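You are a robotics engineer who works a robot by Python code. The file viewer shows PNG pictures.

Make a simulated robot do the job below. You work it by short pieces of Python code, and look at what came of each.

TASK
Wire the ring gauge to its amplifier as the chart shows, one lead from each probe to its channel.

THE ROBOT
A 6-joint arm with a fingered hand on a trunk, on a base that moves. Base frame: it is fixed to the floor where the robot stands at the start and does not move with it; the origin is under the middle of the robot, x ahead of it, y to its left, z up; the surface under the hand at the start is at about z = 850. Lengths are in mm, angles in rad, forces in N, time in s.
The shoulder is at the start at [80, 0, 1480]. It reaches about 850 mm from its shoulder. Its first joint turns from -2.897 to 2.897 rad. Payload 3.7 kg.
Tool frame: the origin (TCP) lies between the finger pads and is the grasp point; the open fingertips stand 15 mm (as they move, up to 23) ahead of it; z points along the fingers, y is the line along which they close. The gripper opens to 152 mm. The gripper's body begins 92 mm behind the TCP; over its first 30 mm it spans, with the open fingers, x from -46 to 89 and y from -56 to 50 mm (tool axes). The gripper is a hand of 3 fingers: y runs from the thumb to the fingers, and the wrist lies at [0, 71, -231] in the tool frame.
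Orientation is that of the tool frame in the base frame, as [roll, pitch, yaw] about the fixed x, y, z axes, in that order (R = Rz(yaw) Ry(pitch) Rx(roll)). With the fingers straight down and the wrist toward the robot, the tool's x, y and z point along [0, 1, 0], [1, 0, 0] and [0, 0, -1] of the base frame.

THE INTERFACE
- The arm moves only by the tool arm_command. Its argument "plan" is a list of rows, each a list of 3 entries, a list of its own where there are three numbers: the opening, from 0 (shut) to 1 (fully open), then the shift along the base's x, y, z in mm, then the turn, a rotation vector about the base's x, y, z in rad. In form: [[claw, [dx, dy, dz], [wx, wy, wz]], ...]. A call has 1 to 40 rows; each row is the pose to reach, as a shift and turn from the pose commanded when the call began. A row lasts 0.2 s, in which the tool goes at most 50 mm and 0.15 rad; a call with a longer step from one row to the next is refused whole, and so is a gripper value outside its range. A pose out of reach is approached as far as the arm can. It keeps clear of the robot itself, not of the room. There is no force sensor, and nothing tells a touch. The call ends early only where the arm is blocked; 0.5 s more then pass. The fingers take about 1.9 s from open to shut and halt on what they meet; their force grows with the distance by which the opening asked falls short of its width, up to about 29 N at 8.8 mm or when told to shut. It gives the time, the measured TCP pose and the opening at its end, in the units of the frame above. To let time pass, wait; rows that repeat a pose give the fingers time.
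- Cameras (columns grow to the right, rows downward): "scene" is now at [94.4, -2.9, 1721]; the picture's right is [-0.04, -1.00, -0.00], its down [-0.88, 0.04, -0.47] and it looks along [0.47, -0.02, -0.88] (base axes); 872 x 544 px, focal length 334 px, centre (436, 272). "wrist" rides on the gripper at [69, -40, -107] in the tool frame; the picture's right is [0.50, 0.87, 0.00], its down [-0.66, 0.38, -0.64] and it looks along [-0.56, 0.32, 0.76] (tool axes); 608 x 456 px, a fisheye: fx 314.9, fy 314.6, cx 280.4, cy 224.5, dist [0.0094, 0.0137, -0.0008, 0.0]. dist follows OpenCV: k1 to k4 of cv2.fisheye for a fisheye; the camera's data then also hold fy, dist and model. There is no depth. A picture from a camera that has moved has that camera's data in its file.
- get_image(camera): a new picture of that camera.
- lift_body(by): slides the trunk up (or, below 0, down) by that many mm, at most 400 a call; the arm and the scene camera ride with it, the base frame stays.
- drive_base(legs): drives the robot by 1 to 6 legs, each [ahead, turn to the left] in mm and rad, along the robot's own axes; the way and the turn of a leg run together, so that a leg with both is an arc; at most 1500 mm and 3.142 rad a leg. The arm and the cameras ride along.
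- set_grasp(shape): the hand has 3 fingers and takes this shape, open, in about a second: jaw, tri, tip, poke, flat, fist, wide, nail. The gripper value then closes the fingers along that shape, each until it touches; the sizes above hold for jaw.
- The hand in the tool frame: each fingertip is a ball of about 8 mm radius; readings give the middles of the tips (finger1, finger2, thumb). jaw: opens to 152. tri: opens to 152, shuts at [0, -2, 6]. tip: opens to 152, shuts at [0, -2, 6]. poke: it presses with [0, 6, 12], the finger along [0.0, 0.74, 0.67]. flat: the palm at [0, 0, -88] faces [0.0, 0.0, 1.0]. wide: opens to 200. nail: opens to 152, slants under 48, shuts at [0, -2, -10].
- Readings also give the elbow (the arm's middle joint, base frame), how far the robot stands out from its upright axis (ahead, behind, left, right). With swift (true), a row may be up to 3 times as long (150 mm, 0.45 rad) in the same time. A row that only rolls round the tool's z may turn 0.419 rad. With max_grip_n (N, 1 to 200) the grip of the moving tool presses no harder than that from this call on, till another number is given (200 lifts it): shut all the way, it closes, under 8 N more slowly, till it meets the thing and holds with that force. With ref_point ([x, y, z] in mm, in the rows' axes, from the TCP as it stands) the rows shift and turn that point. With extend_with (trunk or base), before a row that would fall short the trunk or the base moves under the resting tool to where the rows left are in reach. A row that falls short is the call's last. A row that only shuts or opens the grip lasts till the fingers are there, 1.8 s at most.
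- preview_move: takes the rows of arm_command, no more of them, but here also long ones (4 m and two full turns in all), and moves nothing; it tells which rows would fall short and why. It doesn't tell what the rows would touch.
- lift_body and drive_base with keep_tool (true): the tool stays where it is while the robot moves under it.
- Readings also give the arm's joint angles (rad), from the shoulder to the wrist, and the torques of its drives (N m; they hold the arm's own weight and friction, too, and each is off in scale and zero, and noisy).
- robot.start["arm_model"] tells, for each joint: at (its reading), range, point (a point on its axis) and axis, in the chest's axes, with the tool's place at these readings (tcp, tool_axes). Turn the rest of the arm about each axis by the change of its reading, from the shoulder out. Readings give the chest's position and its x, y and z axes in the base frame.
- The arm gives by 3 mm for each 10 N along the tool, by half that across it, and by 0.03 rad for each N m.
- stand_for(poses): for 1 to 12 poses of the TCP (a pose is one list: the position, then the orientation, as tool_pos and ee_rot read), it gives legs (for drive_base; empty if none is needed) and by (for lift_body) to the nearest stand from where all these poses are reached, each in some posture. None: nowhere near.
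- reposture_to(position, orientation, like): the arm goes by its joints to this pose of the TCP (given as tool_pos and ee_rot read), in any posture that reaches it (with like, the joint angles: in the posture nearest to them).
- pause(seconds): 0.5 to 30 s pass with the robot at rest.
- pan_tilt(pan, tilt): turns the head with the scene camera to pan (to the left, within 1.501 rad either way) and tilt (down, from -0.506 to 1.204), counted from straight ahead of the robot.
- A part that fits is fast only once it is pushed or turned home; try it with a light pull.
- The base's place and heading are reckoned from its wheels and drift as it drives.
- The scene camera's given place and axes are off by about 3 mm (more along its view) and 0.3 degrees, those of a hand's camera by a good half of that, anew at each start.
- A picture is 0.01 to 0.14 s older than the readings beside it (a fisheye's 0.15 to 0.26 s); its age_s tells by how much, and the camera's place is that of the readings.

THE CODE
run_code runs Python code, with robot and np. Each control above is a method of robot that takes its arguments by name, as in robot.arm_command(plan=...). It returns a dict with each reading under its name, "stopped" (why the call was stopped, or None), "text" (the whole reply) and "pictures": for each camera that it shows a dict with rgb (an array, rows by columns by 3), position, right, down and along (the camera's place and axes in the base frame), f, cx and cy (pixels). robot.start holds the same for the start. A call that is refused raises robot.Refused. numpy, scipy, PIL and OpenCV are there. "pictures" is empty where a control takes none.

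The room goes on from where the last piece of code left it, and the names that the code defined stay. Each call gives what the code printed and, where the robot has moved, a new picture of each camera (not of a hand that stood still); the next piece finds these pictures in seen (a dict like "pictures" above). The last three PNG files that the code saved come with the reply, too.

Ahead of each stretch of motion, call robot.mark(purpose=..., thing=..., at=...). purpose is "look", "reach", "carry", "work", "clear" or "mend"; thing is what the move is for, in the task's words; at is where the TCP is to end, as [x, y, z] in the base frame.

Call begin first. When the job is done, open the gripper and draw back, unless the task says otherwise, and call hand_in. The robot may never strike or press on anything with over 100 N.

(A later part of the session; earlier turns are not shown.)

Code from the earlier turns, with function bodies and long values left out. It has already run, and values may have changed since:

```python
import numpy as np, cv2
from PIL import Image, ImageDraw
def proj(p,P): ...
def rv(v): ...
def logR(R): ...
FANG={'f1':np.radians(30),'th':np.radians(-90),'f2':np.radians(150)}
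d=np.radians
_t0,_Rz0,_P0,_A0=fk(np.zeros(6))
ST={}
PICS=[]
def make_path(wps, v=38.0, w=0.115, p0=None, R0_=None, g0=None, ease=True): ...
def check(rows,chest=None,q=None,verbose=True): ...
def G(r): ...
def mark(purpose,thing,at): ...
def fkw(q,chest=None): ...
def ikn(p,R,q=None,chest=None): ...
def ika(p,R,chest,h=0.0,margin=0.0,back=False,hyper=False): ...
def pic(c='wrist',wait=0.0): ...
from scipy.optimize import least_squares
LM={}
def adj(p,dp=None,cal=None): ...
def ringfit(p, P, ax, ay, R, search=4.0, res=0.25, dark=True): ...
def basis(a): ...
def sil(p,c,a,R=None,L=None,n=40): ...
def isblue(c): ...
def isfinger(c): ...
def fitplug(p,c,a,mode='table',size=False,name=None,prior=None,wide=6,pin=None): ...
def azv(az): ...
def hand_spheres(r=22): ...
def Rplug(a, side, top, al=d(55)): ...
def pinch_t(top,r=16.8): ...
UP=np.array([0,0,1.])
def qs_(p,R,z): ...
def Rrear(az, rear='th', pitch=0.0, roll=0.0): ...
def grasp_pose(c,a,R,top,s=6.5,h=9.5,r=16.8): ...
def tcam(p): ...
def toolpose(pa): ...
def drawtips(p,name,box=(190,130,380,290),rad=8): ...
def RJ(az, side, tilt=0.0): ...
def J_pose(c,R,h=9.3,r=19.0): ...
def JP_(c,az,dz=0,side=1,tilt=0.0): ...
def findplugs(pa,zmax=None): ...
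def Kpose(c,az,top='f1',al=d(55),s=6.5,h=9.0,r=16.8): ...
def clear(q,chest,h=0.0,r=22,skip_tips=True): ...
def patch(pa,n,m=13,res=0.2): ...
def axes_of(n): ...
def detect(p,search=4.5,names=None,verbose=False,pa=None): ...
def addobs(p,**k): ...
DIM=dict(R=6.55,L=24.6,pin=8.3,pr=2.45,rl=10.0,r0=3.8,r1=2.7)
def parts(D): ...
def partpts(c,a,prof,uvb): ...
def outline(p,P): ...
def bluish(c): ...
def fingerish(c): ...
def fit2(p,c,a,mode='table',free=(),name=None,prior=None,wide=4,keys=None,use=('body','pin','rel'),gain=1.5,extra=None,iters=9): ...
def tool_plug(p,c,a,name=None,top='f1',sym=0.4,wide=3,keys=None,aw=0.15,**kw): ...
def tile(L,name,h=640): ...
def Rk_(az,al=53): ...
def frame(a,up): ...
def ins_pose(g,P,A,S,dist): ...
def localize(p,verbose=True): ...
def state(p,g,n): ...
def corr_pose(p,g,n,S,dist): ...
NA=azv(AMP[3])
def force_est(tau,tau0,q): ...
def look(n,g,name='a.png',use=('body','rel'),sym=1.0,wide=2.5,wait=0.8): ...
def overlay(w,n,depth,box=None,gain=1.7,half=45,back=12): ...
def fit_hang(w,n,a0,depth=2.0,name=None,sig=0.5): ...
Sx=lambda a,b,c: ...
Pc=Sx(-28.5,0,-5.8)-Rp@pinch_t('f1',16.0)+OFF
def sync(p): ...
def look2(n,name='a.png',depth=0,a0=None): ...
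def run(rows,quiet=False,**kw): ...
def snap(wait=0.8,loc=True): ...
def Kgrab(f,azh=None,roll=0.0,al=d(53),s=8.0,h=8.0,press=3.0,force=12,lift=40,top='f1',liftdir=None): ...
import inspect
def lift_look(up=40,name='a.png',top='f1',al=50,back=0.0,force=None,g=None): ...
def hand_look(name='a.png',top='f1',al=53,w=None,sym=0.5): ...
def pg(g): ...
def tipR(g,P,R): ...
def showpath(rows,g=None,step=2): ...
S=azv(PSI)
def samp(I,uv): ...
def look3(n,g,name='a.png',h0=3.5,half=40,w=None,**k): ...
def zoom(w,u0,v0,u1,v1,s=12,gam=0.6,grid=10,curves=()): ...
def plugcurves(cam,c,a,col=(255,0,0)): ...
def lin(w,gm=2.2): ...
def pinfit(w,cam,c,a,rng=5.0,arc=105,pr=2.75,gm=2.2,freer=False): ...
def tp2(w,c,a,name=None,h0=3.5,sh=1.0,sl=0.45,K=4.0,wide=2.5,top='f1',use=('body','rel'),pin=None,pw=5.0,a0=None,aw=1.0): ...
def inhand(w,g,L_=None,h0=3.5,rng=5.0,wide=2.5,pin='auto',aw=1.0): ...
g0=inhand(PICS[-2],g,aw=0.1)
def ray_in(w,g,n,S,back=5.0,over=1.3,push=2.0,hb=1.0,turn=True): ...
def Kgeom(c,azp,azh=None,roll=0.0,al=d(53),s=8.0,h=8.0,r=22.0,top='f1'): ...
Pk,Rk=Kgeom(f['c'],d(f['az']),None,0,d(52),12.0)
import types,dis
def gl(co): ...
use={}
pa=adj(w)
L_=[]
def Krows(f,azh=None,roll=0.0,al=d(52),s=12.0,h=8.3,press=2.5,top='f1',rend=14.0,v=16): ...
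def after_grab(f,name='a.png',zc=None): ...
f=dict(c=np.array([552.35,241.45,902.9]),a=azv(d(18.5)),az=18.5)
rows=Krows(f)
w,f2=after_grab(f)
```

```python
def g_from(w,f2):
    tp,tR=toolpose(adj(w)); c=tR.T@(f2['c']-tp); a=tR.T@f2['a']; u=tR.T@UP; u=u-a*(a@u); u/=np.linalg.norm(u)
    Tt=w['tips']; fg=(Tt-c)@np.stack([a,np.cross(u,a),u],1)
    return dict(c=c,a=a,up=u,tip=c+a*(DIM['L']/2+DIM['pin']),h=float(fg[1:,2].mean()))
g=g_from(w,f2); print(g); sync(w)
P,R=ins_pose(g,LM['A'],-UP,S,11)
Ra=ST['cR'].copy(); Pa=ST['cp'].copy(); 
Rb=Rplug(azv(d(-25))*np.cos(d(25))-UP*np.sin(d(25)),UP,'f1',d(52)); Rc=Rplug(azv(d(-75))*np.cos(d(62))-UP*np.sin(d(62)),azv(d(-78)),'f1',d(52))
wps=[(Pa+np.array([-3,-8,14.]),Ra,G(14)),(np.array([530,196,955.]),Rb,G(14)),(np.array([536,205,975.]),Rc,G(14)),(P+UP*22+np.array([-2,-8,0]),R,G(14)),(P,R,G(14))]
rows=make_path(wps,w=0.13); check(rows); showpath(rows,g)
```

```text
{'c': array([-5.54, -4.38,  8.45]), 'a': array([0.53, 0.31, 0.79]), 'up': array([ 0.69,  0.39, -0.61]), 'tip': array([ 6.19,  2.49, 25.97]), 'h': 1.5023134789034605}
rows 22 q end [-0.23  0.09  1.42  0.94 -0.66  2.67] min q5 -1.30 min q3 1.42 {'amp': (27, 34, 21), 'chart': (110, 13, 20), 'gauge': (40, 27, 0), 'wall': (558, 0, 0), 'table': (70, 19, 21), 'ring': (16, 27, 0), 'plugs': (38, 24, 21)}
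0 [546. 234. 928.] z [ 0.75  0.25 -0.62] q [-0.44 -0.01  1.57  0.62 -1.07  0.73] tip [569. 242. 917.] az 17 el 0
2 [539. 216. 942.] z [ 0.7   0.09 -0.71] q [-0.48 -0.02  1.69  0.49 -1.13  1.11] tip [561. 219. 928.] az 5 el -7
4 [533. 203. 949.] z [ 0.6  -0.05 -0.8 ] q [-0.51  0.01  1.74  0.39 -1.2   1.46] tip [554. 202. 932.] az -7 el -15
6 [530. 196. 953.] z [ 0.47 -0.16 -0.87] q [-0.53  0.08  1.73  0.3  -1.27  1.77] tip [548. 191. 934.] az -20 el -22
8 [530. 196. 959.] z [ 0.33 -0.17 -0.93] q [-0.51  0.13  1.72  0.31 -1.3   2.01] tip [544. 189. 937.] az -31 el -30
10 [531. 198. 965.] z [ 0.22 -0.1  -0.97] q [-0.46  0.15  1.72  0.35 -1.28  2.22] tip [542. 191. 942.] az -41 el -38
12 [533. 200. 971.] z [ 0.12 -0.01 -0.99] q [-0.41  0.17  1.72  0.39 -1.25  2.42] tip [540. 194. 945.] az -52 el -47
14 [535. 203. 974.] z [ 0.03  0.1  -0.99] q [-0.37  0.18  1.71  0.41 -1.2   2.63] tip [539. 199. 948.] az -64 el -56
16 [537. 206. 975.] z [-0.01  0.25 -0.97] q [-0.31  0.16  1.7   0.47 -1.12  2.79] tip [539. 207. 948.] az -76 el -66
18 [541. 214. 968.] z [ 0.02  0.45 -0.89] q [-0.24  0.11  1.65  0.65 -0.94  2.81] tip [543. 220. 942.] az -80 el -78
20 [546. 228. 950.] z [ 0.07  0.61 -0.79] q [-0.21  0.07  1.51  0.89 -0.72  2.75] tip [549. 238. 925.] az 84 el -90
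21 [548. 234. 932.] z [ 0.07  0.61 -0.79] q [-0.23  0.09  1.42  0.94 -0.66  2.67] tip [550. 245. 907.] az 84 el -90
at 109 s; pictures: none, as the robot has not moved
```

```python
rows=rows[:-1]+[(P+UP*6+np.array([0,-1.5,0]),R,G(14)),rows[-1]]
mark('carry','plug of the lead in channel 4, to probe A',P)
run(rows,max_grip_n=9)
w,g1=look3('A',g,h0=1.7,aw=0.3,rng=7)
```

```text
t 114.6 p [549.9, 232.6, 928.6] e [-2.759, 0.555, -1.043] gap 15.0 tips [[8.1, 4.8, 3.3], [-11.0, 5.4, 4.1], [0.2, -17.5, 7.1]] 
  q [-0.223, 0.093, 0.0, 1.412, 0.962, -0.658, 2.649] tau [0.61, 10.22, -0.51, 6.39, 0.39, 0.55, 0.18] chest [69.3, 0.2, 1478.5] stop None
  err [ 2.04 -1.55 -3.21] [ 0.   -0.01  0.  ]
loc ['B', 'C', 'D', 'G', 'H'] [-0.16 -0.31 -0.96] [-0.2  0.9 -0.3] res [0.2  0.03 0.15 0.23 0.19]
pin [286.15 167.36] 0.25
c [-4.59 -5.4   9.01] a [0.56 0.32 0.76] tip [ 7.87  1.76 25.9 ] rms 0.49 76 alpha 49.6 fing [  6.07  -2.5   15.95  -3.85 -12.56   3.06  -2.67  12.87  -0.21]
tip: depth -8.11  right 2.46  down/near -1.89 | tilt 2.5 -0.3 deg | cmd-tool [-0.42  1.44  2.31]
at 115 s; pictures: scene, wrist, a.png
```

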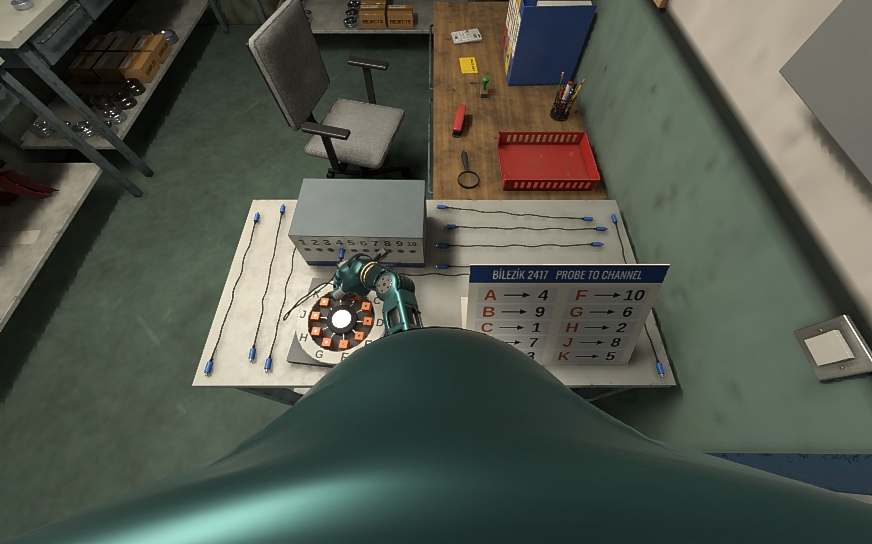

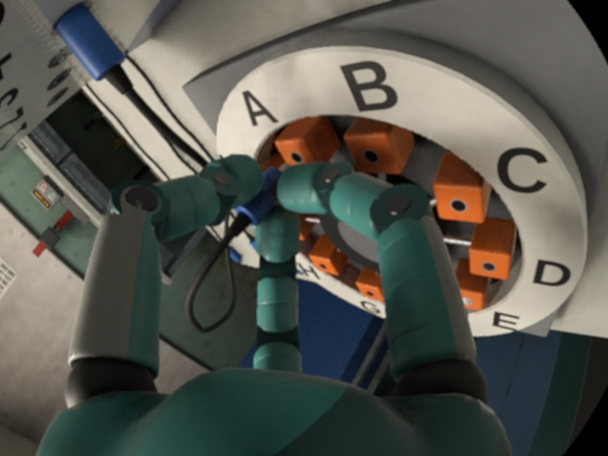

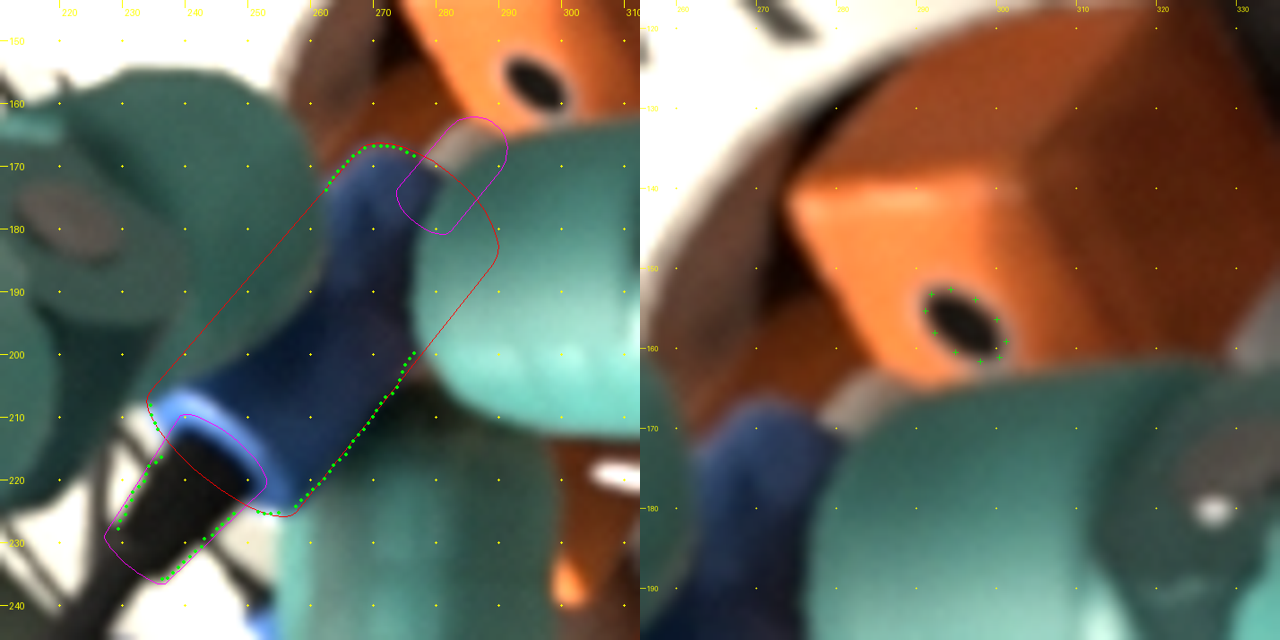

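```python
_,g2=look3('A',g,h0=1.7,aw=0.3,w=w,pin=None,name='b.png')
g1=g2
rows=ray_in(w,g1,'A',S,back=4.0,over=0.8,push=3.5); check(rows)
for r_ in rows: print(r_[0]-ST['cp'])
tau0=ST['r']['joint torques']
mark('work','plug into probe A',rows[-1][0])
run(rows)
w,g3=look3('A',g1,h0=1.7,aw=0.3,pin=None); print(force_est(ST['r']['joint torques'],tau0,ST['q']))
```

```text
c [-4.74 -5.38  9.29] a [0.48 0.33 0.81] tip [ 5.99  1.87 27.3 ] rms 0.41 75 alpha 54.3 fing [  4.67  -2.2   16.66  -3.73 -12.63   3.    -3.35  12.84  -0.17]
tip: depth -7.97  right 0.25  down/near -1.09 | tilt -2.5 1.6 deg | cmd-tool [-0.42  1.44  2.31]
ray [-0.34  0.74 -0.58] turn [-2.5 -1.6  0.2]
rows 5 q end [-0.26  0.09  1.39  0.93 -0.61  2.64] min q5 -0.63 min q3 1.39 {'amp': (29, 34, 0), 'chart': (120, 13, 0), 'gauge': (27, 17, 4), 'wall': (557, 0, 0), 'table': (60, 19, 4), 'ring': (3, 17, 4), 'plugs': (33, 24, 4)}
[-0.41 -1.61 -6.79]
[-1.15  0.01 -8.08]
[-1.83  1.48 -9.25]
[ -2.03   1.93 -10.65]
[ -2.03   1.93 -13.1 ]
t 116.1 p [545.3, 236.0, 918.0] e [-2.753, 0.507, -1.034] gap 14.2 tips [[5.1, 3.1, 2.4], [-10.7, 5.9, 4.0], [0.2, -17.5, 7.1]] 
  q [-0.251, 0.086, 0.0, 1.391, 0.951, -0.609, 2.609] tau [0.71, 8.93, -0.56, 4.81, -0.16, 0.41, -0.04] chest [68.9, 0.1, 1478.5] stop None
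  err [-0.53 -0.07 -0.71] [ 0.01 -0.01  0.01]
loc ['C', 'D', 'G', 'H'] [-0.72 -1.19 -0.22] [-0.4  0.2  0.8] res [0.14 0.12 0.05 0.1 ]
c [-5.41 -5.7   8.92] a [0.43 0.32 0.84] tip [ 4.03  1.49 27.64] rms 0.37 64 alpha 57.6 fing [  1.83  -2.25  14.9   -2.64 -12.9    3.65  -2.97  12.85   0.09]
tip: depth 2.47  right -2.55  down/near 0.86 | tilt -3.9 1.1 deg | cmd-tool [-0.31  1.4   0.12]
[ 0.83  0.35 -4.54]
at 117 s; pictures: scene, wrist, b.png, a.png
```

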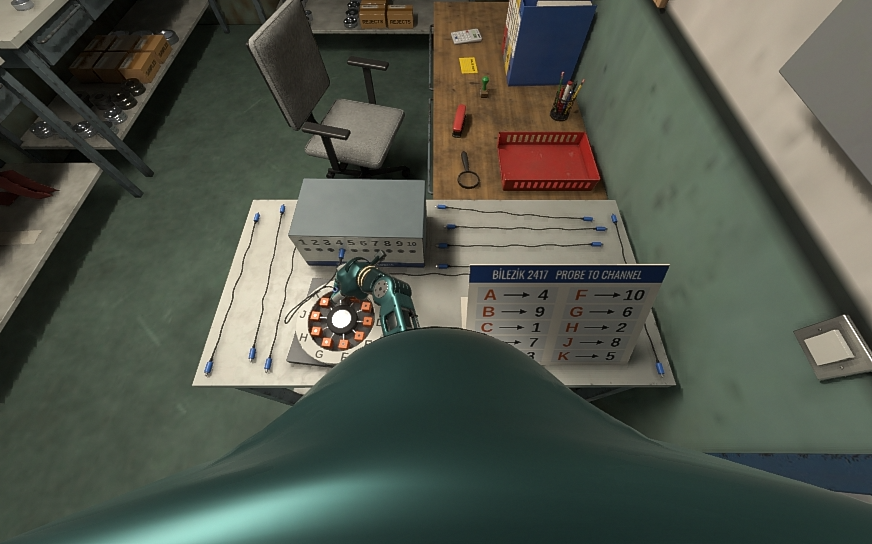

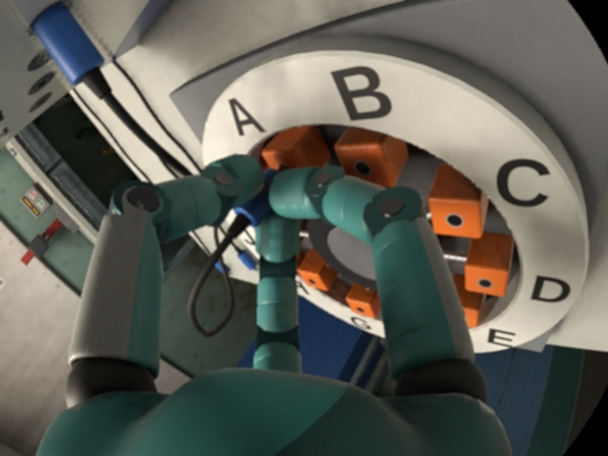

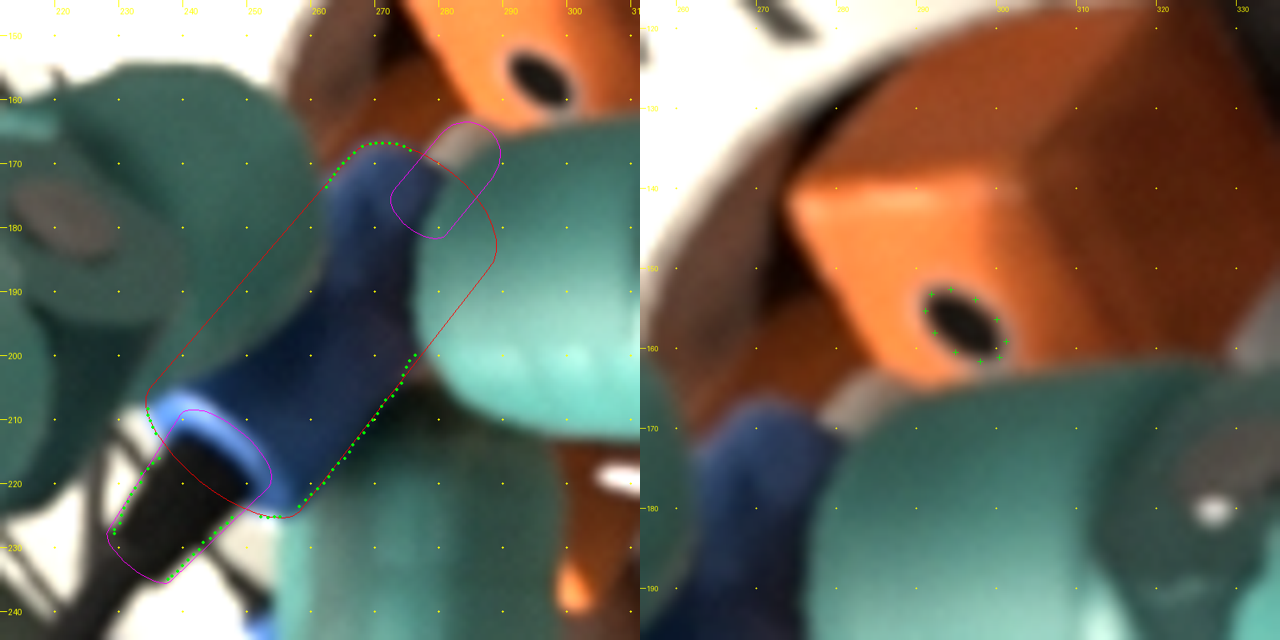

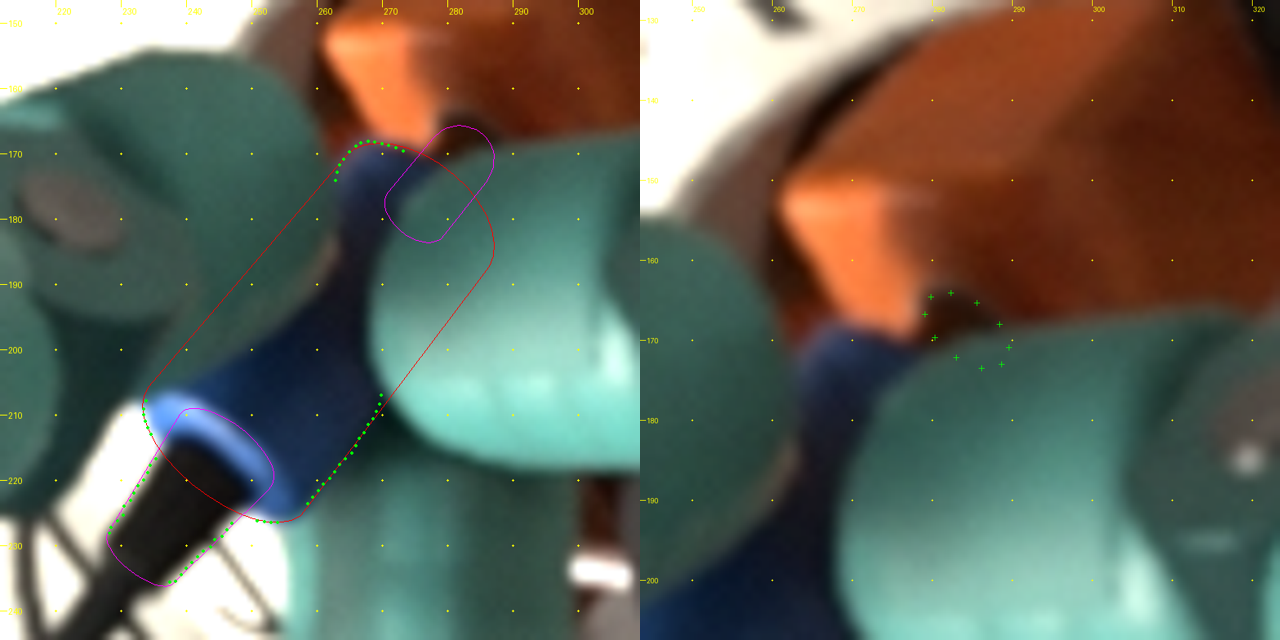

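```python
tp,tR=toolpose(adj(w)); L_=[]
hh=fit_hang(w,'A',-UP,depth=3,name=L_,sig=0.2); tile(L_,'a.png')
ax,ay,nn=axes_of('A')
print('fingers(in,right,near)',((w['tips']@tR.T+tp-LM['A'])@np.stack([-nn,ax,ay],1)))
print('in plug frame',(w['tips']@tR.T+tp-hh['c'])@np.stack([hh['a'],np.cross(S,hh['a']),S],1))
for p_ in PICS:
    if p_['id'] in('P45','P46','P47','P48','P49','P50','P51'):
        a_,b_=toolpose(adj(p_)); ax_,ay_,nn_=axes_of('s4'); print(p_['id'],((p_['tips']@b_.T+a_-LM['s4'])@np.stack([-nn_,ax_,ay_],1)).ravel())
```

```text
tip depth 3.4 right 0.5 down -0.3; tilt right 11.2 down -5.8; rms 0.37 n 69
fingers(in,right,near) [[-16.9   13.41   4.21]
 [-22.37   1.49  13.6 ]
 [-22.28   0.51 -12.38]]
in plug frame [[  4.42  -0.6   17.38]
 [ -4.18 -10.27   6.52]
 [ -1.68  14.83   2.82]]
Traceback (most recent call last):
  File "code105", line 7, in <module>
    if p_['id'] in('P45','P46','P47','P48','P49','P50','P51'):
       ~~^^^^^^
KeyError: 'id'
at 117 s; pictures: a.png
```

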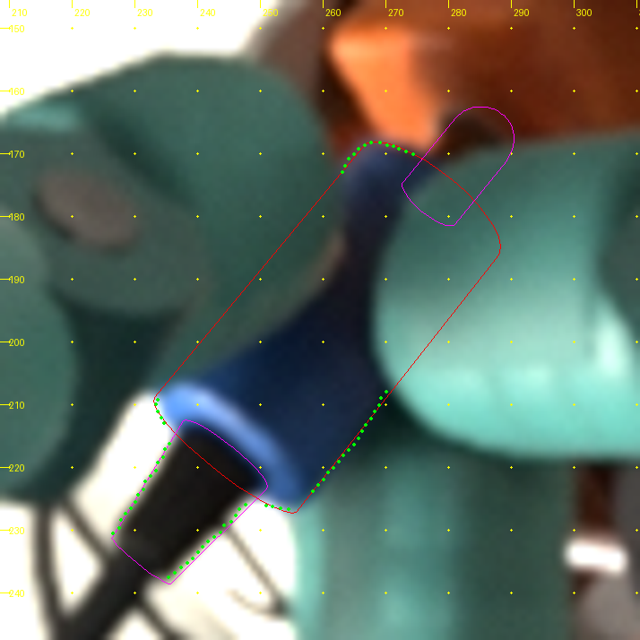

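```python
DM=dict(R=6.9,L=25.7,pin=9.3,pr=2.55,rl=10.0,r0=4.1,r1=2.9)
def psamples(C,c,a,D):
    # sample spec: (kind,x,radius key,phi) in a view-dependent basis; returns 3D points, outward image-normal helpers and tags
    v=C-c; ax_=v@a; e1=v-a*ax_; dp=np.linalg.norm(e1); e1/=dp; e2=np.cross(a,e1); L=D['L']; o=[]
    pt=lambda x,r,ph:c+a*x+r*(e1*np.cos(ph)+e2*np.sin(ph)); rad=lambda ph:e1*np.cos(ph)+e2*np.sin(ph); tan=lambda ph:-e1*np.sin(ph)+e2*np.cos(ph)
    ps=np.arccos(D['R']/dp); rear=1.0
    for sg in(1,-1):
        for t in np.linspace(-0.42,0.42,14): o.append((pt(t*L,D['R'],sg*ps),a,rad(sg*ps),'side',t*L))
        for t in np.linspace(0.25,0.88,6): o.append((pt(-L/2-t*D['rl'],D['r0']+(D['r1']-D['r0'])*t,sg*np.pi/2*0.985),a,rad(sg*np.pi/2),'slv',-L/2-t*D['rl']))
        for t in np.linspace(0.15,0.95,5): x=L/2+t*(D['pin']-D['pr']); o.append((pt(x,D['pr'],sg*np.pi/2*0.99),a,rad(sg*np.pi/2),'pin',x))
    for ph in d(np.linspace(-68,68,13)):
        o.append((pt(L/2,D['R'],ph),tan(ph),a,'front',L/2)); o.append((pt(-L/2,D['R'],ph),tan(ph),-a,'rim',-L/2))
    for ph in d(np.r_[np.linspace(108,150,5),-np.linspace(108,150,5)]):
        o.append((pt(-L/2,D['R'],ph),tan(ph),-a,'rearfar',-L/2)); o.append((pt(L/2,D['R'],ph),tan(ph),a,'frontfar',L/2))
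    for ph in d(np.linspace(-55,55,7)): o.append((pt(-L/2,D['r0'],ph),tan(ph),a,'base',-L/2))
    B=c+a*(L/2+D['pin']-D['pr']); r_=(B-C)/np.linalg.norm(B-C); b1=a-r_*(a@r_); b1/=np.linalg.norm(b1); b2=np.cross(r_,b1)
    for ph in d(np.linspace(-75,75,9)):
        n_=b1*np.cos(ph)+b2*np.sin(ph); o.append((B+D['pr']*n_,np.cross(r_,n_),n_,'ball',L/2+D['pin']-D['pr']+D['pr']*(n_@a)))
    return np.array([s[0] for s in o]),np.array([s[1] for s in o]),np.array([s[2] for s in o]),np.array([s[3] for s in o]),np.array([s[4] for s in o]),ax_
def cylhit(C,Pp,c,a,x0,x1,r):
    t=np.linspace(0.0,1.0,40)[None,:,None]; v=C-Pp; v=v/np.linalg.norm(v,axis=1)[:,None]; Q=Pp[:,None]+v[:,None]*(0.8+t*30)-c; x=Q@a
    rr=r if np.isscalar(r) else r[0]+(r[1]-r[0])*(x-x0)/(x1-x0)
    return ((x>x0)&(x<x1)&(np.linalg.norm(Q-x[...,None]*a,axis=2)<rr)).any(1)
def finger_pts(w,pose=None):
    o=[]
    for t_,k in zip(w['tips'],('f1','f2','th')):
        e=np.array([np.cos(FANG[k]),np.sin(FANG[k]),0]); dr=e*0.8-UP*0.6
        for s_,r in ((0,8.6),(5,9.8),(10,10.5),(16,11),(22,11.5),(30,12),(40,12)): o.append(np.r_[t_+dr*s_,r])
    o=np.array(o)
    if pose is not None: o[:,:3]=o[:,:3]@pose[1].T+pose[0]
    return o
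def fit3(w,cam,c,a,prior=None,name=None,W=(4,2.5,1.6,1.3),D=None,free=(),pose=None,plane=None,sig=0.45,skip=(),verbose=False):
    D=dict(DM if D is None else D); I=lin(w); Is=w['rgb'].astype(float); C=np.asarray(cam['position'],float); c=np.array(c,float); a=np.array(a,float); a/=np.linalg.norm(a)
    FP=finger_pts(w,pose)
    for W_ in W:
        Pp,Tn,Nn,tag,xs,ax_=psamples(C,c,a,D); L=D['L']; ok=~np.isin(tag,skip)
        if ax_<-L/2-12: ok&=tag!='frontfar'
        elif ax_>L/2+12: ok&=~np.isin(tag,('rearfar','base'))
        else: ok&=~np.isin(tag,('rearfar','base','frontfar'))
        ok&=~(np.isin(tag,('pin','ball','slv'))&cylhit(C,Pp,c,a,-L/2-0.3,L/2+0.8,D['R']+0.6))
        ok&=~((tag=='rearfar')&cylhit(C,Pp,c,a,-L/2-25,-L/2,(3.2,5.2)))
        v=Pp-C; dist=np.linalg.norm(v,axis=1); v/=dist[:,None]; t_=(FP[:,:3]-C)@v.T; dd=np.sqrt(np.maximum(((FP[:,:3]-C)**2).sum(1)[:,None]-t_**2,0))
        ok&=~((dd<FP[:,3:4]+0.3)&(t_<dist[None]+2)).any(0)
        if plane is not None: ok&=~(np.isin(tag,('pin','ball'))&((Pp-plane[0])@plane[1]<0.8))
        uv=proj(cam,Pp); tn=proj(cam,Pp+Tn*0.2)-uv; nr=np.stack([tn[:,1],-tn[:,0]],1); nr/=np.linalg.norm(nr,axis=1)[:,None]+1e-9
        nr*=np.sign(((proj(cam,Pp+Nn*0.2)-uv)*nr).sum(1))[:,None]; tg=np.stack([-nr[:,1],nr[:,0]],1)
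        ts=np.arange(-W_-2.5,W_+2.51,0.25); Q=uv[:,None]+nr[:,None]*ts[None,:,None]
        pr_=(samp(I,Q)*2+samp(I,Q+tg[:,None]*0.7)+samp(I,Q-tg[:,None]*0.7))/4; ps_=pr_**(1/2.2)*255
        obs=[]; 
        for i in np.where(ok)[0]:
            k=np.arange(10,len(ts)-10); ins=ps_[i,k-8]; out=ps_[i,k+8]
            blue=lambda x:(x[:,2]>1.12*x[:,1])&(x[:,2]>1.12*x[:,0]); gray=lambda x:(x.max(1)-x.min(1))<0.3*x.max(1)+4
            T_=tag[i]
            if T_ in('side','front','rearfar','frontfar'): val=blue(ins)&~(blue(out)&(out[:,2]>0.6*ins[:,2]))
            elif T_=='rim': val=blue(ins)|blue(out)
            elif T_=='base': val=blue(out)&(ins[:,2]<0.6*out[:,2])
            elif T_=='slv': val=gray(ins)&(ins.max(1)<95)&(out.max(1)>ins.max(1)+12)
            else: val=gray(ins)&~blue(out)
            gm=np.linalg.norm(pr_[i,k+3]-pr_[i,k-3],axis=1); gs=np.linalg.norm(ps_[i,k+3]-ps_[i,k-3],axis=1)
            loc=(gm>=np.r_[gm[1:],9])&(gm>=np.r_[9,gm[:-1]])&val&(gs>9)
            if not loc.any(): continue
            j=np.argmax(np.where(loc,gs*np.exp(-0.5*(ts[k]/(W_*1.0))**2),0)); den=gm[j-1]-2*gm[j]+gm[j+1]
            t0=ts[k[j]]+(0.25*0.5*(gm[j-1]-gm[j+1])/den if den<0 else 0)
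            obs.append((i,uv[i]+nr[i]*t0,min(1.0,gs[j]/25)))
        if len(obs)<12: print('too few edges',len(obs)); return dict(c=c,a=a,n=0,rms=9,D=D,az=np.degrees(np.arctan2(a[1],a[0])))
        ii=np.array([o[0] for o in obs]); E=np.array([o[1] for o in obs]); wt=np.array([o[2] for o in obs]); b1=np.cross(a,[0.31,0.52,0.79] if abs(a@[0.31,0.52,0.79])<0.9 else [1,0,0]); b1/=np.linalg.norm(b1); b2=np.cross(a,b1)
        def un(x):
            a_=a+b1*x[3]/20+b2*x[4]/20; D_=dict(D); D_.update({k:D[k]+x[5+j] for j,k in enumerate(free)}); return c+x[:3],a_/np.linalg.norm(a_),D_
        def rs(x):
            c_,a_,D_=un(x); return ((proj(cam,psamples(C,c_,a_,D_)[0][ii])-E)*nr[ii]).sum(1)
        x=np.zeros(5+len(free)); r0_=rs(x); J=np.stack([(rs(x+np.eye(len(x))[k]*0.02)-r0_)/0.02 for k in range(len(x))],1)
        def tot(x):
            r=(r0_+J@x)/sig; r=np.sign(r)*np.sqrt(np.log1p((r/1.5)**2))*1.5*wt/2.0
            return np.r_[r,prior(*un(x)[:2]) if prior else [],x*0.03]
        so=least_squares(tot,x); c,a,D=un(so.x); res=r0_+J@so.x
    cov=np.linalg.inv(so.jac.T@so.jac)
    f=dict(c=c,a=a,n=len(ii),rms=round(float(np.sqrt(np.mean(np.minimum(res**2,2)))),2),az=float(np.degrees(np.arctan2(a[1],a[0]))),sd=np.round(np.r_[np.sqrt(np.linalg.eigvalsh(cov[:3,:3])[-1]),np.degrees(np.sqrt(np.linalg.eigvalsh(cov[3:5,3:5])[-1])/20)],1))
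    if free: f['D']=D
    if verbose: print({t_:(int((tag[ii]==t_).sum()),round(float(np.median(res[tag[ii]==t_])),2)) for t_ in np.unique(tag[ii])})
    if name is not None:
        m=proj(cam,c); hw=int(np.clip(np.linalg.norm(proj(cam,c+b1*10)-m)*2.2,25,48)); s_=max(4,int(320/hw)); u0,v0=int(m[0]-hw),int(m[1]-hw)
        J_=zoom(w,u0,v0,u0+2*hw,v0+2*hw,s=s_,gam=0.7); Dr=ImageDraw.Draw(J_); uv2=proj(cam,psamples(C,c,a,D)[0])
        for q in uv2[ok]: x_,y_=(q[0]-u0+.5)*s_,(q[1]-v0+.5)*s_; Dr.ellipse((x_-1.5,y_-1.5,x_+1.5,y_+1.5),fill=(255,0,0))
        for q in E: x_,y_=(q[0]-u0+.5)*s_,(q[1]-v0+.5)*s_; Dr.ellipse((x_-1,y_-1,x_+1,y_+1),fill=(0,255,0))
        name.append(J_) if isinstance(name,list) else J_.save(name)
    return f
byid={p_.get('id'):p_ for p_ in PICS}
import time
t0=time.time(); L_=[]
p_=byid['P57']; pa=adj(p_)
print(fit3(p_,pa,[537.8,-54.8,856.9],azv(d(-27.8)),prior=lambda c,a:np.array([(c[2]-856.9)/0.05,a[2]/0.002]),name=L_,pose=toolpose(pa),free=('R','L','pin','r0','r1'),verbose=True),time.time()-t0)
p_=byid['P59']; print(fit3(p_,tcam(p_),g0['c'],g0['a'],name=L_,verbose=True))
print(fit3(w,tcam(w),g3['c'],g3['a'],name=L_,verbose=True,skip=('pin','ball'))); tile(L_,'a.png')
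```

```text
{np.str_('ball'): (9, -0.01), np.str_('front'): (13, 0.02), np.str_('pin'): (4, -0.26), np.str_('rearfar'): (6, 0.46), np.str_('rim'): (13, -0.14), np.str_('side'): (28, -0.11), np.str_('slv'): (12, -0.03)}
{'c': array([537.55, -54.52, 856.9 ]), 'a': array([ 0.89, -0.46,  0.  ]), 'n': 85, 'rms': 0.3, 'az': -27.670355614682105, 'sd': array([0.1, 0.3]), 'D': {'R': np.float64(6.84060431836296), 'L': np.float64(25.60922306090599), 'pin': np.float64(9.694379477443098), 'pr': 2.55, 'rl': 10.0, 'r0': np.float64(4.007577376143964), 'r1': np.float64(2.741181492853042)}} 0.7026221752166748
{np.str_('ball'): (9, 0.02), np.str_('front'): (9, -0.0), np.str_('pin'): (4, -0.06), np.str_('rearfar'): (2, 0.33), np.str_('rim'): (7, -0.07), np.str_('side'): (5, -0.29), np.str_('slv'): (9, -0.06)}
{'c': array([-6.82, -3.68, 18.05]), 'a': array([0.55, 0.25, 0.8 ]), 'n': 45, 'rms': 0.27, 'az': 24.767383916770456, 'sd': array([2.2, 1.3])}
{np.str_('base'): (7, 0.6), np.str_('front'): (1, -0.06), np.str_('rearfar'): (6, 0.22), np.str_('rim'): (12, 0.28), np.str_('side'): (3, -0.23), np.str_('slv'): (12, -0.04)}
{'c': array([-7.24, -4.82, 11.24]), 'a': array([0.56, 0.32, 0.76]), 'n': 41, 'rms': 0.36, 'az': 29.597964855715457, 'sd': array([2.6, 1.6])}
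at 117 s; pictures: a.png
```

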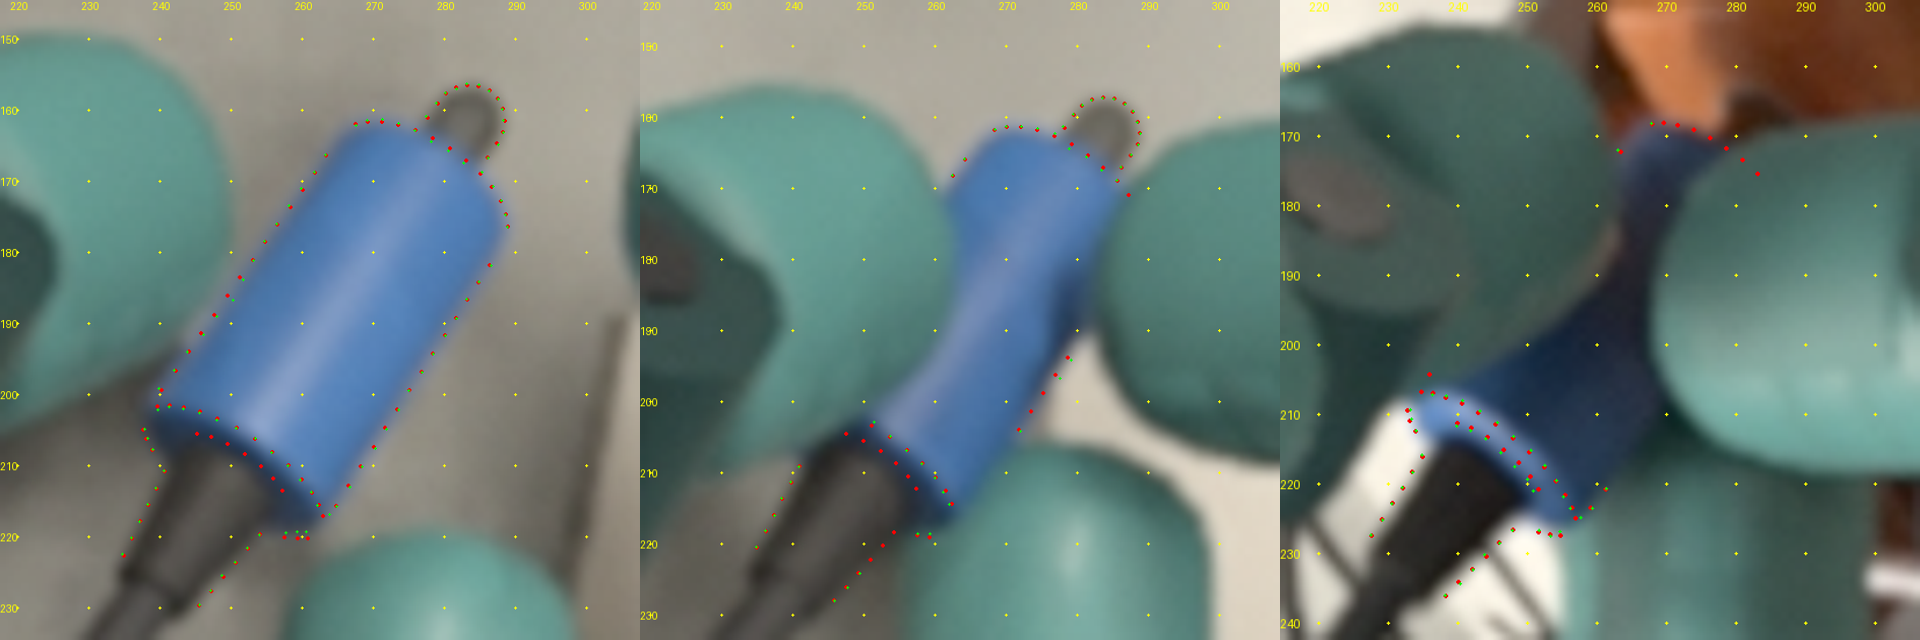

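```python
src=inspect.getsource(fit3)
src=src.replace("(t_<dist[None]+2)","(t_<dist[None]+np.repeat([2,-9,2],7)[:,None])").replace("ts=np.arange(-W_-2.5,W_+2.51,0.25)","ts=np.arange(-W_-3.25,W_+3.26,0.25)").replace("k=np.arange(10,len(ts)-10); ins=ps_[i,k-8]","k=np.arange(13,len(ts)-13); ins2=ps_[i,k-12]; ins=ps_[i,k-8]").replace("val=blue(ins)&~(blue(out)","val=(blue(ins)|blue(ins2))&~(blue(out)")
SRC={'fit3':src}; exec(src)
L_=[]; A4=NA
print([ (p_.get('id')) for p_ in PICS[-8:]])
fr=('R','L','pin','r0','r1')
def pD(f): print({k:round(float(v),2) for k,v in f['D'].items()},f['c'],f['a'],f['rms'],f['n'])
p_=byid['P57']; pa=adj(p_); pD(fit3(p_,pa,[537.8,-54.8,856.9],azv(d(-27.8)),prior=lambda c,a:np.array([(c[2]-856.9)/0.05,a[2]/0.002]),pose=toolpose(pa),free=fr))
p_=byid['P62']; pa=adj(p_); pD(fit3(p_,pa,[552.3,241.5,903.1],azv(d(17.4)),prior=lambda c,a:np.array([(c[2]-903.1)/0.05,a[2]/0.002]),pose=toolpose(pa),free=fr,name=L_))
for k in ('P60','P61',w['id']):
    p_=byid[k]; pa=adj(p_); c4=LM['s4']-NA*12.8
    pr=lambda c,a:np.r_[np.cross(c+a*12.8-LM['s4'],NA)/0.1,np.cross(a,NA)/0.01]
    f_=fit3(p_,pa,c4,NA,prior=pr,pose=toolpose(pa),free=fr,name=L_ if k=='P61' else None,skip=('pin','ball'));  pD(f_); print((f_['c']+f_['a']*f_['D']['L']/2-LM['s4'])@NA)
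f_=fit3(w,tcam(w),g3['c'],g3['a'],name=L_,verbose=True,skip=('pin','ball')); print(f_); tile(L_,'a.png')
```

```text
['P59', 'P60', 'P61', 'P62', 'P63', 'P64', 'P65', 'P66']
{'R': 6.84, 'L': 25.61, 'pin': 9.69, 'pr': 2.55, 'rl': 10.0, 'r0': 4.01, 'r1': 2.74} [537.55 -54.52 856.9 ] [ 0.89 -0.46  0.  ] 0.3 85
{'R': 6.44, 'L': 25.59, 'pin': 9.42, 'pr': 2.55, 'rl': 10.0, 'r0': 4.09, 'r1': 3.15} [552.16 241.69 903.1 ] [0.96 0.28 0.  ] 0.34 62
{'R': 7.02, 'L': 27.03, 'pin': 9.3, 'pr': 2.55, 'rl': 10.0, 'r0': 4.07, 'r1': 2.88} [647.77 235.   944.43] [ 1.   -0.07 -0.01] 0.48 55
0.9415328467250844
{'R': 6.93, 'L': 26.73, 'pin': 9.3, 'pr': 2.55, 'rl': 10.0, 'r0': 3.88, 'r1': 3.07} [647.42 234.96 944.49] [ 1.   -0.07 -0.02] 0.39 60
0.4528536464343638
{'R': 6.52, 'L': 27.14, 'pin': 9.3, 'pr': 2.55, 'rl': 10.0, 'r0': 3.77, 'r1': 2.78} [647.66 234.9  944.48] [ 1.   -0.07 -0.02] 0.46 53
0.8943539979886299
{np.str_('base'): (7, 0.6), np.str_('front'): (5, -0.11), np.str_('rearfar'): (6, 0.16), np.str_('rim'): (12, 0.29), np.str_('side'): (4, 0.08), np.str_('slv'): (12, 0.05)}
{'c': array([-6.23, -5.15, 10.  ]), 'a': array([0.57, 0.32, 0.76]), 'n': 46, 'rms': 0.4, 'az': 29.16569637324721, 'sd': array([1.5, 1.3])}
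at 117 s; pictures: a.png
```

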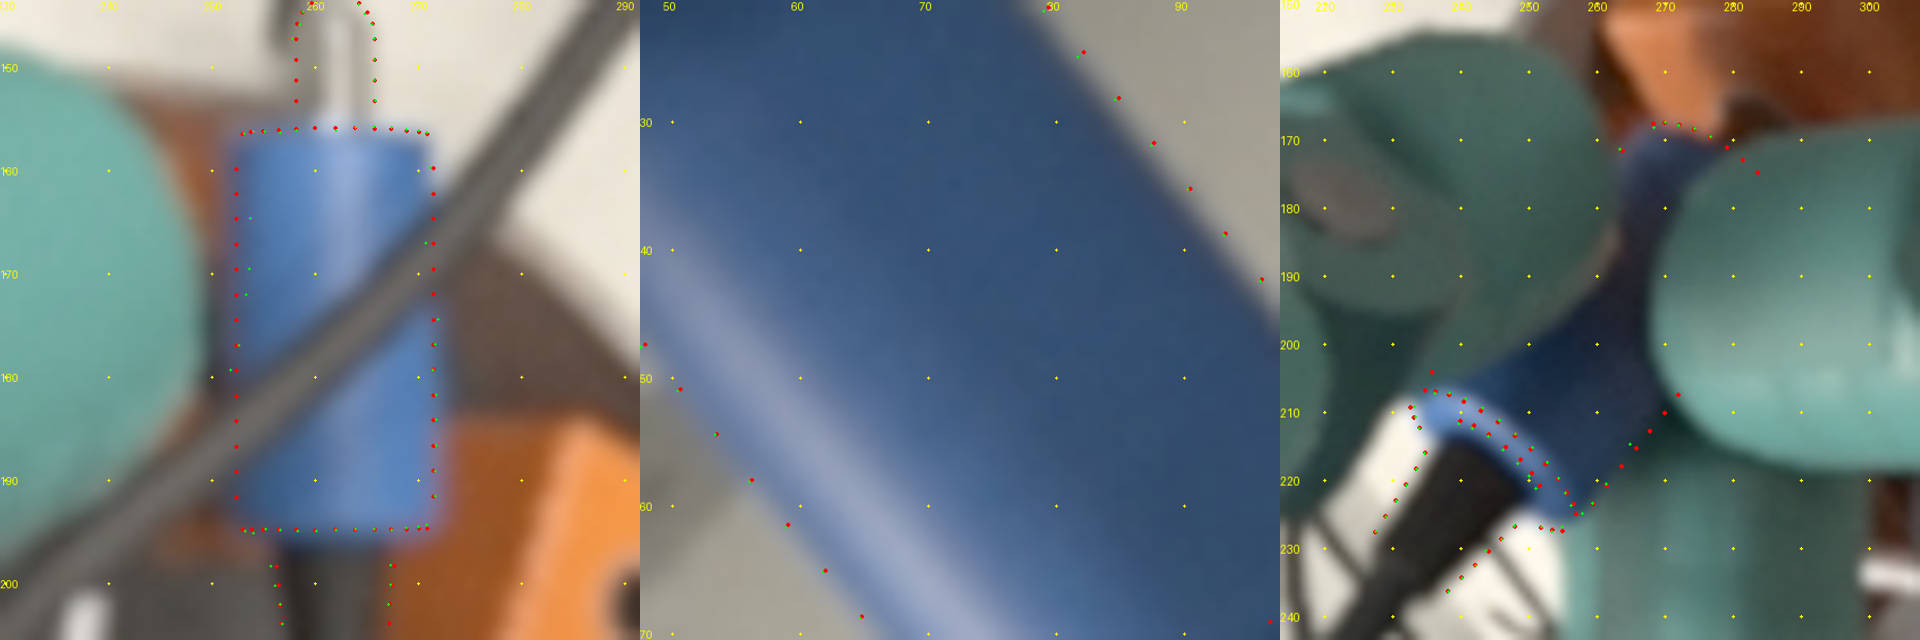

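```python
DM.update(R=6.85,L=25.7,pin=9.55,r0=4.0,r1=2.85); HT=DM['L']/2+DM['pin']
def seatfit(w,n,depth=3.0,a0=None,name=None,asig=None,W=(4,2.5,1.6,1.3),extra=None,say=True):
    ax,ay,nn=axes_of(n); A=-nn; pa=adj(w); a0=A if a0 is None else np.asarray(a0,float); h=HT-DM['pr']
    def prior(c,a):
        e=c+a*h-LM[n]; o=[e@ax/0.35,e@ay/0.35]
        if asig: o+=[np.degrees(a@ax)/asig,np.degrees(a@ay)/asig]
        if extra: o+=list(extra(c,a))
        return np.array(o)
    f=fit3(w,pa,LM[n]+A*(depth-DM['pr'])-a0*h,a0,prior=prior,name=name,pose=toolpose(pa),plane=(LM[n],nn),W=W)
    e=f['c']+f['a']*HT-LM[n]; f['depth']=float(e@A); f['tilt']=np.degrees(np.arcsin([f['a']@ax,f['a']@ay]))
    if say: print('%s: tip depth %.1f right %.1f down %.1f; tilt right %.1f down %.1f; rms %.2f n %d'%(n,e@A,e@ax,e@ay,*f['tilt'],f['rms'],f['n']),f.get('sd'))
    return f
def handprior(w,h0,sh=1.0,sl=0.5,pose=None):
    m=w['tips'][1:].mean(0); lat0=np.cross(UP,[np.cos(FANG['f1']),np.sin(FANG['f1']),0]); e=np.array([np.cos(FANG['f1']),np.sin(FANG['f1']),0])
    if pose is not None: m=pose[0]+pose[1]@m; lat0=pose[1]@lat0; e=pose[1]@e
    def pr(c,a):
        l=lat0-a*(a@lat0); l/=np.linalg.norm(l); u=np.cross(l,a); u*=np.sign(u@e); return np.array([(m-c)@l/sl,((m-c)@u-h0)/sh])
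    return pr
def gfill(w,f):
    a=f['a']; e=np.array([np.cos(FANG['f1']),np.sin(FANG['f1']),0]); l=np.cross(UP,e); l=l-a*(a@l); l/=np.linalg.norm(l); u=np.cross(l,a); u*=np.sign(u@e)
    f['up']=u; f['tip']=f['c']+a*HT; f['fingers']=(w['tips']-f['c'])@np.stack([a,np.cross(u,a),u],1); f['alpha']=round(float(np.degrees(np.arcsin(a[2]))),1); return f
def inhand(w,g,L_=None,h0=2.0,sh=1.0,W=(5,3,1.8,1.3),**k):
    f=gfill(w,fit3(w,tcam(w),g['c'],g['a'],prior=handprior(w,h0,sh),name=L_,W=W,**k)); pg(f); print('   sd',f.get('sd')); return f
L_=[]; tp,tR=toolpose(adj(w))
hh=seatfit(w,'A',3,name=L_); hh=seatfit(w,'A',3,name=L_,extra=handprior(w,1.8,pose=(tp,tR)))
gg=inhand(w,g3,L_,1.8,skip=('pin','ball')); state(w,gg,'A')
g65=inhand(byid['P65'],g2,L_,1.8); state(byid['P65'],g65,'A'); tile(L_,'a.png')
```

```text
A: tip depth 3.0 right 0.2 down -0.0; tilt right 4.8 down -2.5; rms 0.40 n 47 [0.7 1.3]
A: tip depth 2.6 right 0.3 down -0.2; tilt right 3.7 down -2.1; rms 0.45 n 47 [0.6 1.1]
c [-5.28 -5.53  8.51] a [0.56 0.32 0.76] tip [ 7.26  1.72 25.6 ] rms 0.39 45 alpha 49.7 fing [  3.94  -2.28  14.1   -2.77 -12.61   3.69  -1.89  13.1   -0.04]
   sd [0.8 1.3]
tip: depth 2.46  right 1.13  down/near -0.18 | tilt 4.6 -1.9 deg | cmd-tool [-0.31  1.4   0.12]
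c [-4.95 -5.44  8.89] a [0.55 0.32 0.77] tip [ 7.37  1.83 26.12] rms 0.5 50 alpha 50.3 fing [  6.2   -2.31  16.2   -3.49 -12.44   3.2   -2.45  13.    -0.07]
   sd [0.8 1.3]
tip: depth -8.18  right 1.98  down/near -1.63 | tilt 1.8 0.1 deg | cmd-tool [ -2.45   3.37 -10.78]
at 117 s; pictures: none, as the robot has not moved
```

```python
def push_pose(n,S,al,depth,behind=0.5,c=None,a=None):
    A=-axes_of(n)[2]; R=Rplug(A,S,'f1',al)
    rear=LM[n]+A*(depth-DM['pin']-DM['L']) if c is None else c-a*DM['L']/2
    return rear-A*behind-R@np.array([0,0,5.5]),R
def tocmd(w,P,R,off=None):
    tp,tR=toolpose(adj(w)); off=ST['cp']-tp if off is None else off
    return P+off,R@tR.T@ST['cR']
for al in (60,68,75,82):
    P,R=push_pose('A',S,d(al),3); print(al,P,ikn(P,R),clear(ikn(P,R),ST['chest'],r=22))
P,R=push_pose('A',S,d(68),3); free_off=np.array([-0.4,1.4,2.3])
Pc,Rc=tocmd(w,P,R,free_off); Pa,Ra=ST['cp'].copy(),ST['cR'].copy()
al_=ax*1.4-ay*0.8
print(Pc-Pa)
mark('work','plug into probe A',Pc)
run([(Pa+al_-UP*1.2,Ra,G(14)),(Pa+al_+UP*1.5,Ra,G(14))],quiet=True)
Pa=ST['cp'].copy(); dR=logR(Rc@Ra.T)
rows=[(Pa+UP*0.7,Ra,G(18)),(Pa+UP*3.5,Ra,G(22)),(Pa+(Pc-Pa)*0.45+UP*2,rv(dR*0.35)@Ra,G(22.5)),(Pa+(Pc-Pa)*0.85+UP*1,rv(dR*0.75)@Ra,G(22.5)),(Pc,Rc,G(22.5))]
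check(rows); run(rows,max_grip_n=1)
def seatlook(n,depth=3,name='a.png',a0=None,**k):
    w=pic(wait=0.6); w['id']='P%d'%w['id']; addobs(w); localize(w,False); L_=[]; hh=seatfit(w,n,depth,a0=a0,name=L_,**k); tp,tR=toolpose(adj(w)); ax,ay,nn=axes_of(n)
    rear=hh['c']-hh['a']*DM['L']/2
    print('cmd-tool',ST['cp']-tp,'fingers from rear (in,right,down)',((w['tips']@tR.T+tp-rear)@np.stack([-nn,ax,ay],1)).ravel()); tile(L_,name); return w,hh
w,hh=seatlook('A',3)
```

```text
60 [549.8  241.93 933.76] [-0.31  0.13  1.47  0.63 -0.7   2.91] {'amp': (25, 34), 'chart': (143, 12), 'gauge': (39, 17), 'wall': (557, 0), 'table': (80, 19), 'ring': (15, 17), 'plugs': (36, 24)}
68 [549.87 242.61 934.09] [-0.38  0.16  1.5  -2.76  0.78 -0.06] {'amp': (26, 34), 'chart': (168, 11), 'gauge': (42, 17), 'wall': (557, 0), 'table': (90, 19), 'ring': (18, 17), 'plugs': (36, 24)}
Traceback (most recent call last):
  File "code109", line 9, in <module>
    P,R=push_pose('A',S,d(al),3); print(al,P,ikn(P,R),clear(ikn(P,R),ST['chest'],r=22))
                                             ~~~^^^^^
AssertionError: ('no IK', array([549.94, 243.25, 934.31]))
at 117 s; pictures: none, as the robot has not moved
```

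```python
for al in (58,62,66,70,75):
    for psi in (-96,-90,-84,-78):
        P,R=push_pose('A',azv(d(psi)),d(al),9.5); qs=[q for q in ika(P,R,ST['chest']) if abs(q[3])<1.8]
        if qs: c_=clear(qs[0],ST['chest'],r=14); print(al,psi,qs[0],c_['amp'],c_['ring'],c_['plugs'])
```

```text
58 -96 [-0.29  0.12  1.43  0.73 -0.67  2.83] (25, 34) (12, 17) (31, 24)
58 -90 [-0.26  0.17  1.37  0.85 -0.76  2.67] (15, 34) (12, 17) (31, 24)
58 -84 [-0.23  0.21  1.3   0.93 -0.85  2.54] (6, 34) (12, 17) (32, 24)
58 -78 [-0.21  0.27  1.23  1.   -0.94  2.42] (-2, 34) (12, 17) (34, 24)
62 -96 [-0.32  0.14  1.45  0.58 -0.7   2.94] (24, 34) (13, 17) (31, 24)
62 -90 [-0.29  0.17  1.4   0.71 -0.77  2.76] (15, 34) (13, 17) (32, 24)
62 -84 [-0.27  0.21  1.34  0.81 -0.85  2.62] (7, 34) (13, 17) (33, 24)
62 -78 [-0.25  0.26  1.28  0.89 -0.93  2.49] (-1, 34) (13, 17) (36, 24)
66 -90 [-0.33  0.18  1.42  0.58 -0.79  2.85] (16, 34) (14, 17) (33, 24)
66 -84 [-0.3   0.22  1.37  0.69 -0.86  2.7 ] (8, 34) (14, 17) (35, 24)
66 -78 [-0.28  0.26  1.32  0.78 -0.93  2.56] (1, 34) (14, 17) (37, 24)
70 -90 [-0.37  0.2   1.44  0.46 -0.82  2.93] (17, 34) (15, 17) (34, 24)
70 -84 [-0.34  0.23  1.4   0.58 -0.88  2.77] (10, 34) (15, 17) (36, 24)
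70 -78 [-0.32  0.26  1.35  0.67 -0.94  2.63] (4, 34) (15, 17) (39, 24)
75 -84 [-0.39  0.24  1.41  0.44 -0.9   2.85] (13, 34) (16, 17) (38, 24)
75 -78 [-0.37  0.27  1.37  0.54 -0.95  2.7 ] (9, 34) (16, 17) (42, 24)
at 117 s; pictures: none, as the robot has not moved
```

```python
def seatlook(n,depth=3,name='a.png',a0=None,**k):
    w=pic(wait=0.6); w['id']='P%d'%w['id']; addobs(w); localize(w,False); L_=[]; hh=seatfit(w,n,depth,a0=a0,name=L_,**k); tp,tR=toolpose(adj(w)); ax,ay,nn=axes_of(n)
    rear=hh['c']-hh['a']*DM['L']/2
    print('cmd-tool',ST['cp']-tp,'fingers from rear (in,right,down)',((w['tips']@tR.T+tp-rear)@np.stack([-nn,ax,ay],1)).ravel()); tile(L_,name); return w,hh
S2=azv(d(-91.5)); P,R=push_pose('A',S2,d(66),3); free_off=np.array([-0.4,1.4,2.3]); ax,ay,nn=axes_of('A')
Pc,Rc=tocmd(w,P,R,free_off); Pa,Ra=ST['cp'].copy(),ST['cR'].copy()
al_=ax*1.4-ay*0.8
print(Pc-Pa)
mark('work','plug into probe A',Pc)
run([(Pa+al_-UP*1.2,Ra,G(14)),(Pa+al_+UP*1.0,Ra,G(14))],quiet=True)
Pa=ST['cp'].copy(); dR=logR(Rc@Ra.T)
rows=[(Pa+UP*1.0,Ra,G(18)),(Pa+UP*4,Ra,G(22)),(Pa+(Pc-Pa)*0.5+UP*2,rv(dR*0.35)@Ra,G(22.5)),(Pa+(Pc-Pa)*0.85+UP*1,rv(dR*0.75)@Ra,G(22.5)),(Pc,Rc,G(22.5))]
check(rows); run(rows,max_grip_n=1)
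w,hh=seatlook('A',3)
```

```text
[ 3.8   7.75 17.6 ]
rows 5 q end [-0.35  0.17  1.47  0.51 -0.81  2.94] min q5 -0.81 min q3 1.40 {'amp': (20, 34, 4), 'chart': (121, 12, 0), 'gauge': (27, 17, 0), 'wall': (557, 0, 0), 'table': (61, 19, 0), 'ring': (3, 17, 0), 'plugs': (32, 24, 0)}
t 119.2 p [550.3, 242.1, 934.5] e [-2.928, 0.357, -1.038] gap 30.2 tips [[18.6, 10.7, 6.3], [-20.7, 11.0, 5.8], [-0.5, -23.5, 5.2]] 
  q [-0.34, 0.169, 0.0, 1.473, 0.524, -0.805, 2.927] tau [0.55, 11.22, -0.72, 6.45, 0.25, 0.75, 0.08] chest [69.3, 0.3, 1478.5] stop None
  err [ 0.67 -1.73 -1.82] [ 0. -0.  0.]
A: tip depth 1.6 right -0.1 down 0.1; tilt right 1.6 down 3.2; rms 0.38 n 44 [1.2 2.2]
cmd-tool [-0.86  1.61  1.83] fingers from rear (in,right,down) [  9.75  20.59   1.99  -4.52 -10.75  20.92  -4.82  -9.1  -19.03]
at 119 s; pictures: scene, wrist, a.png
```

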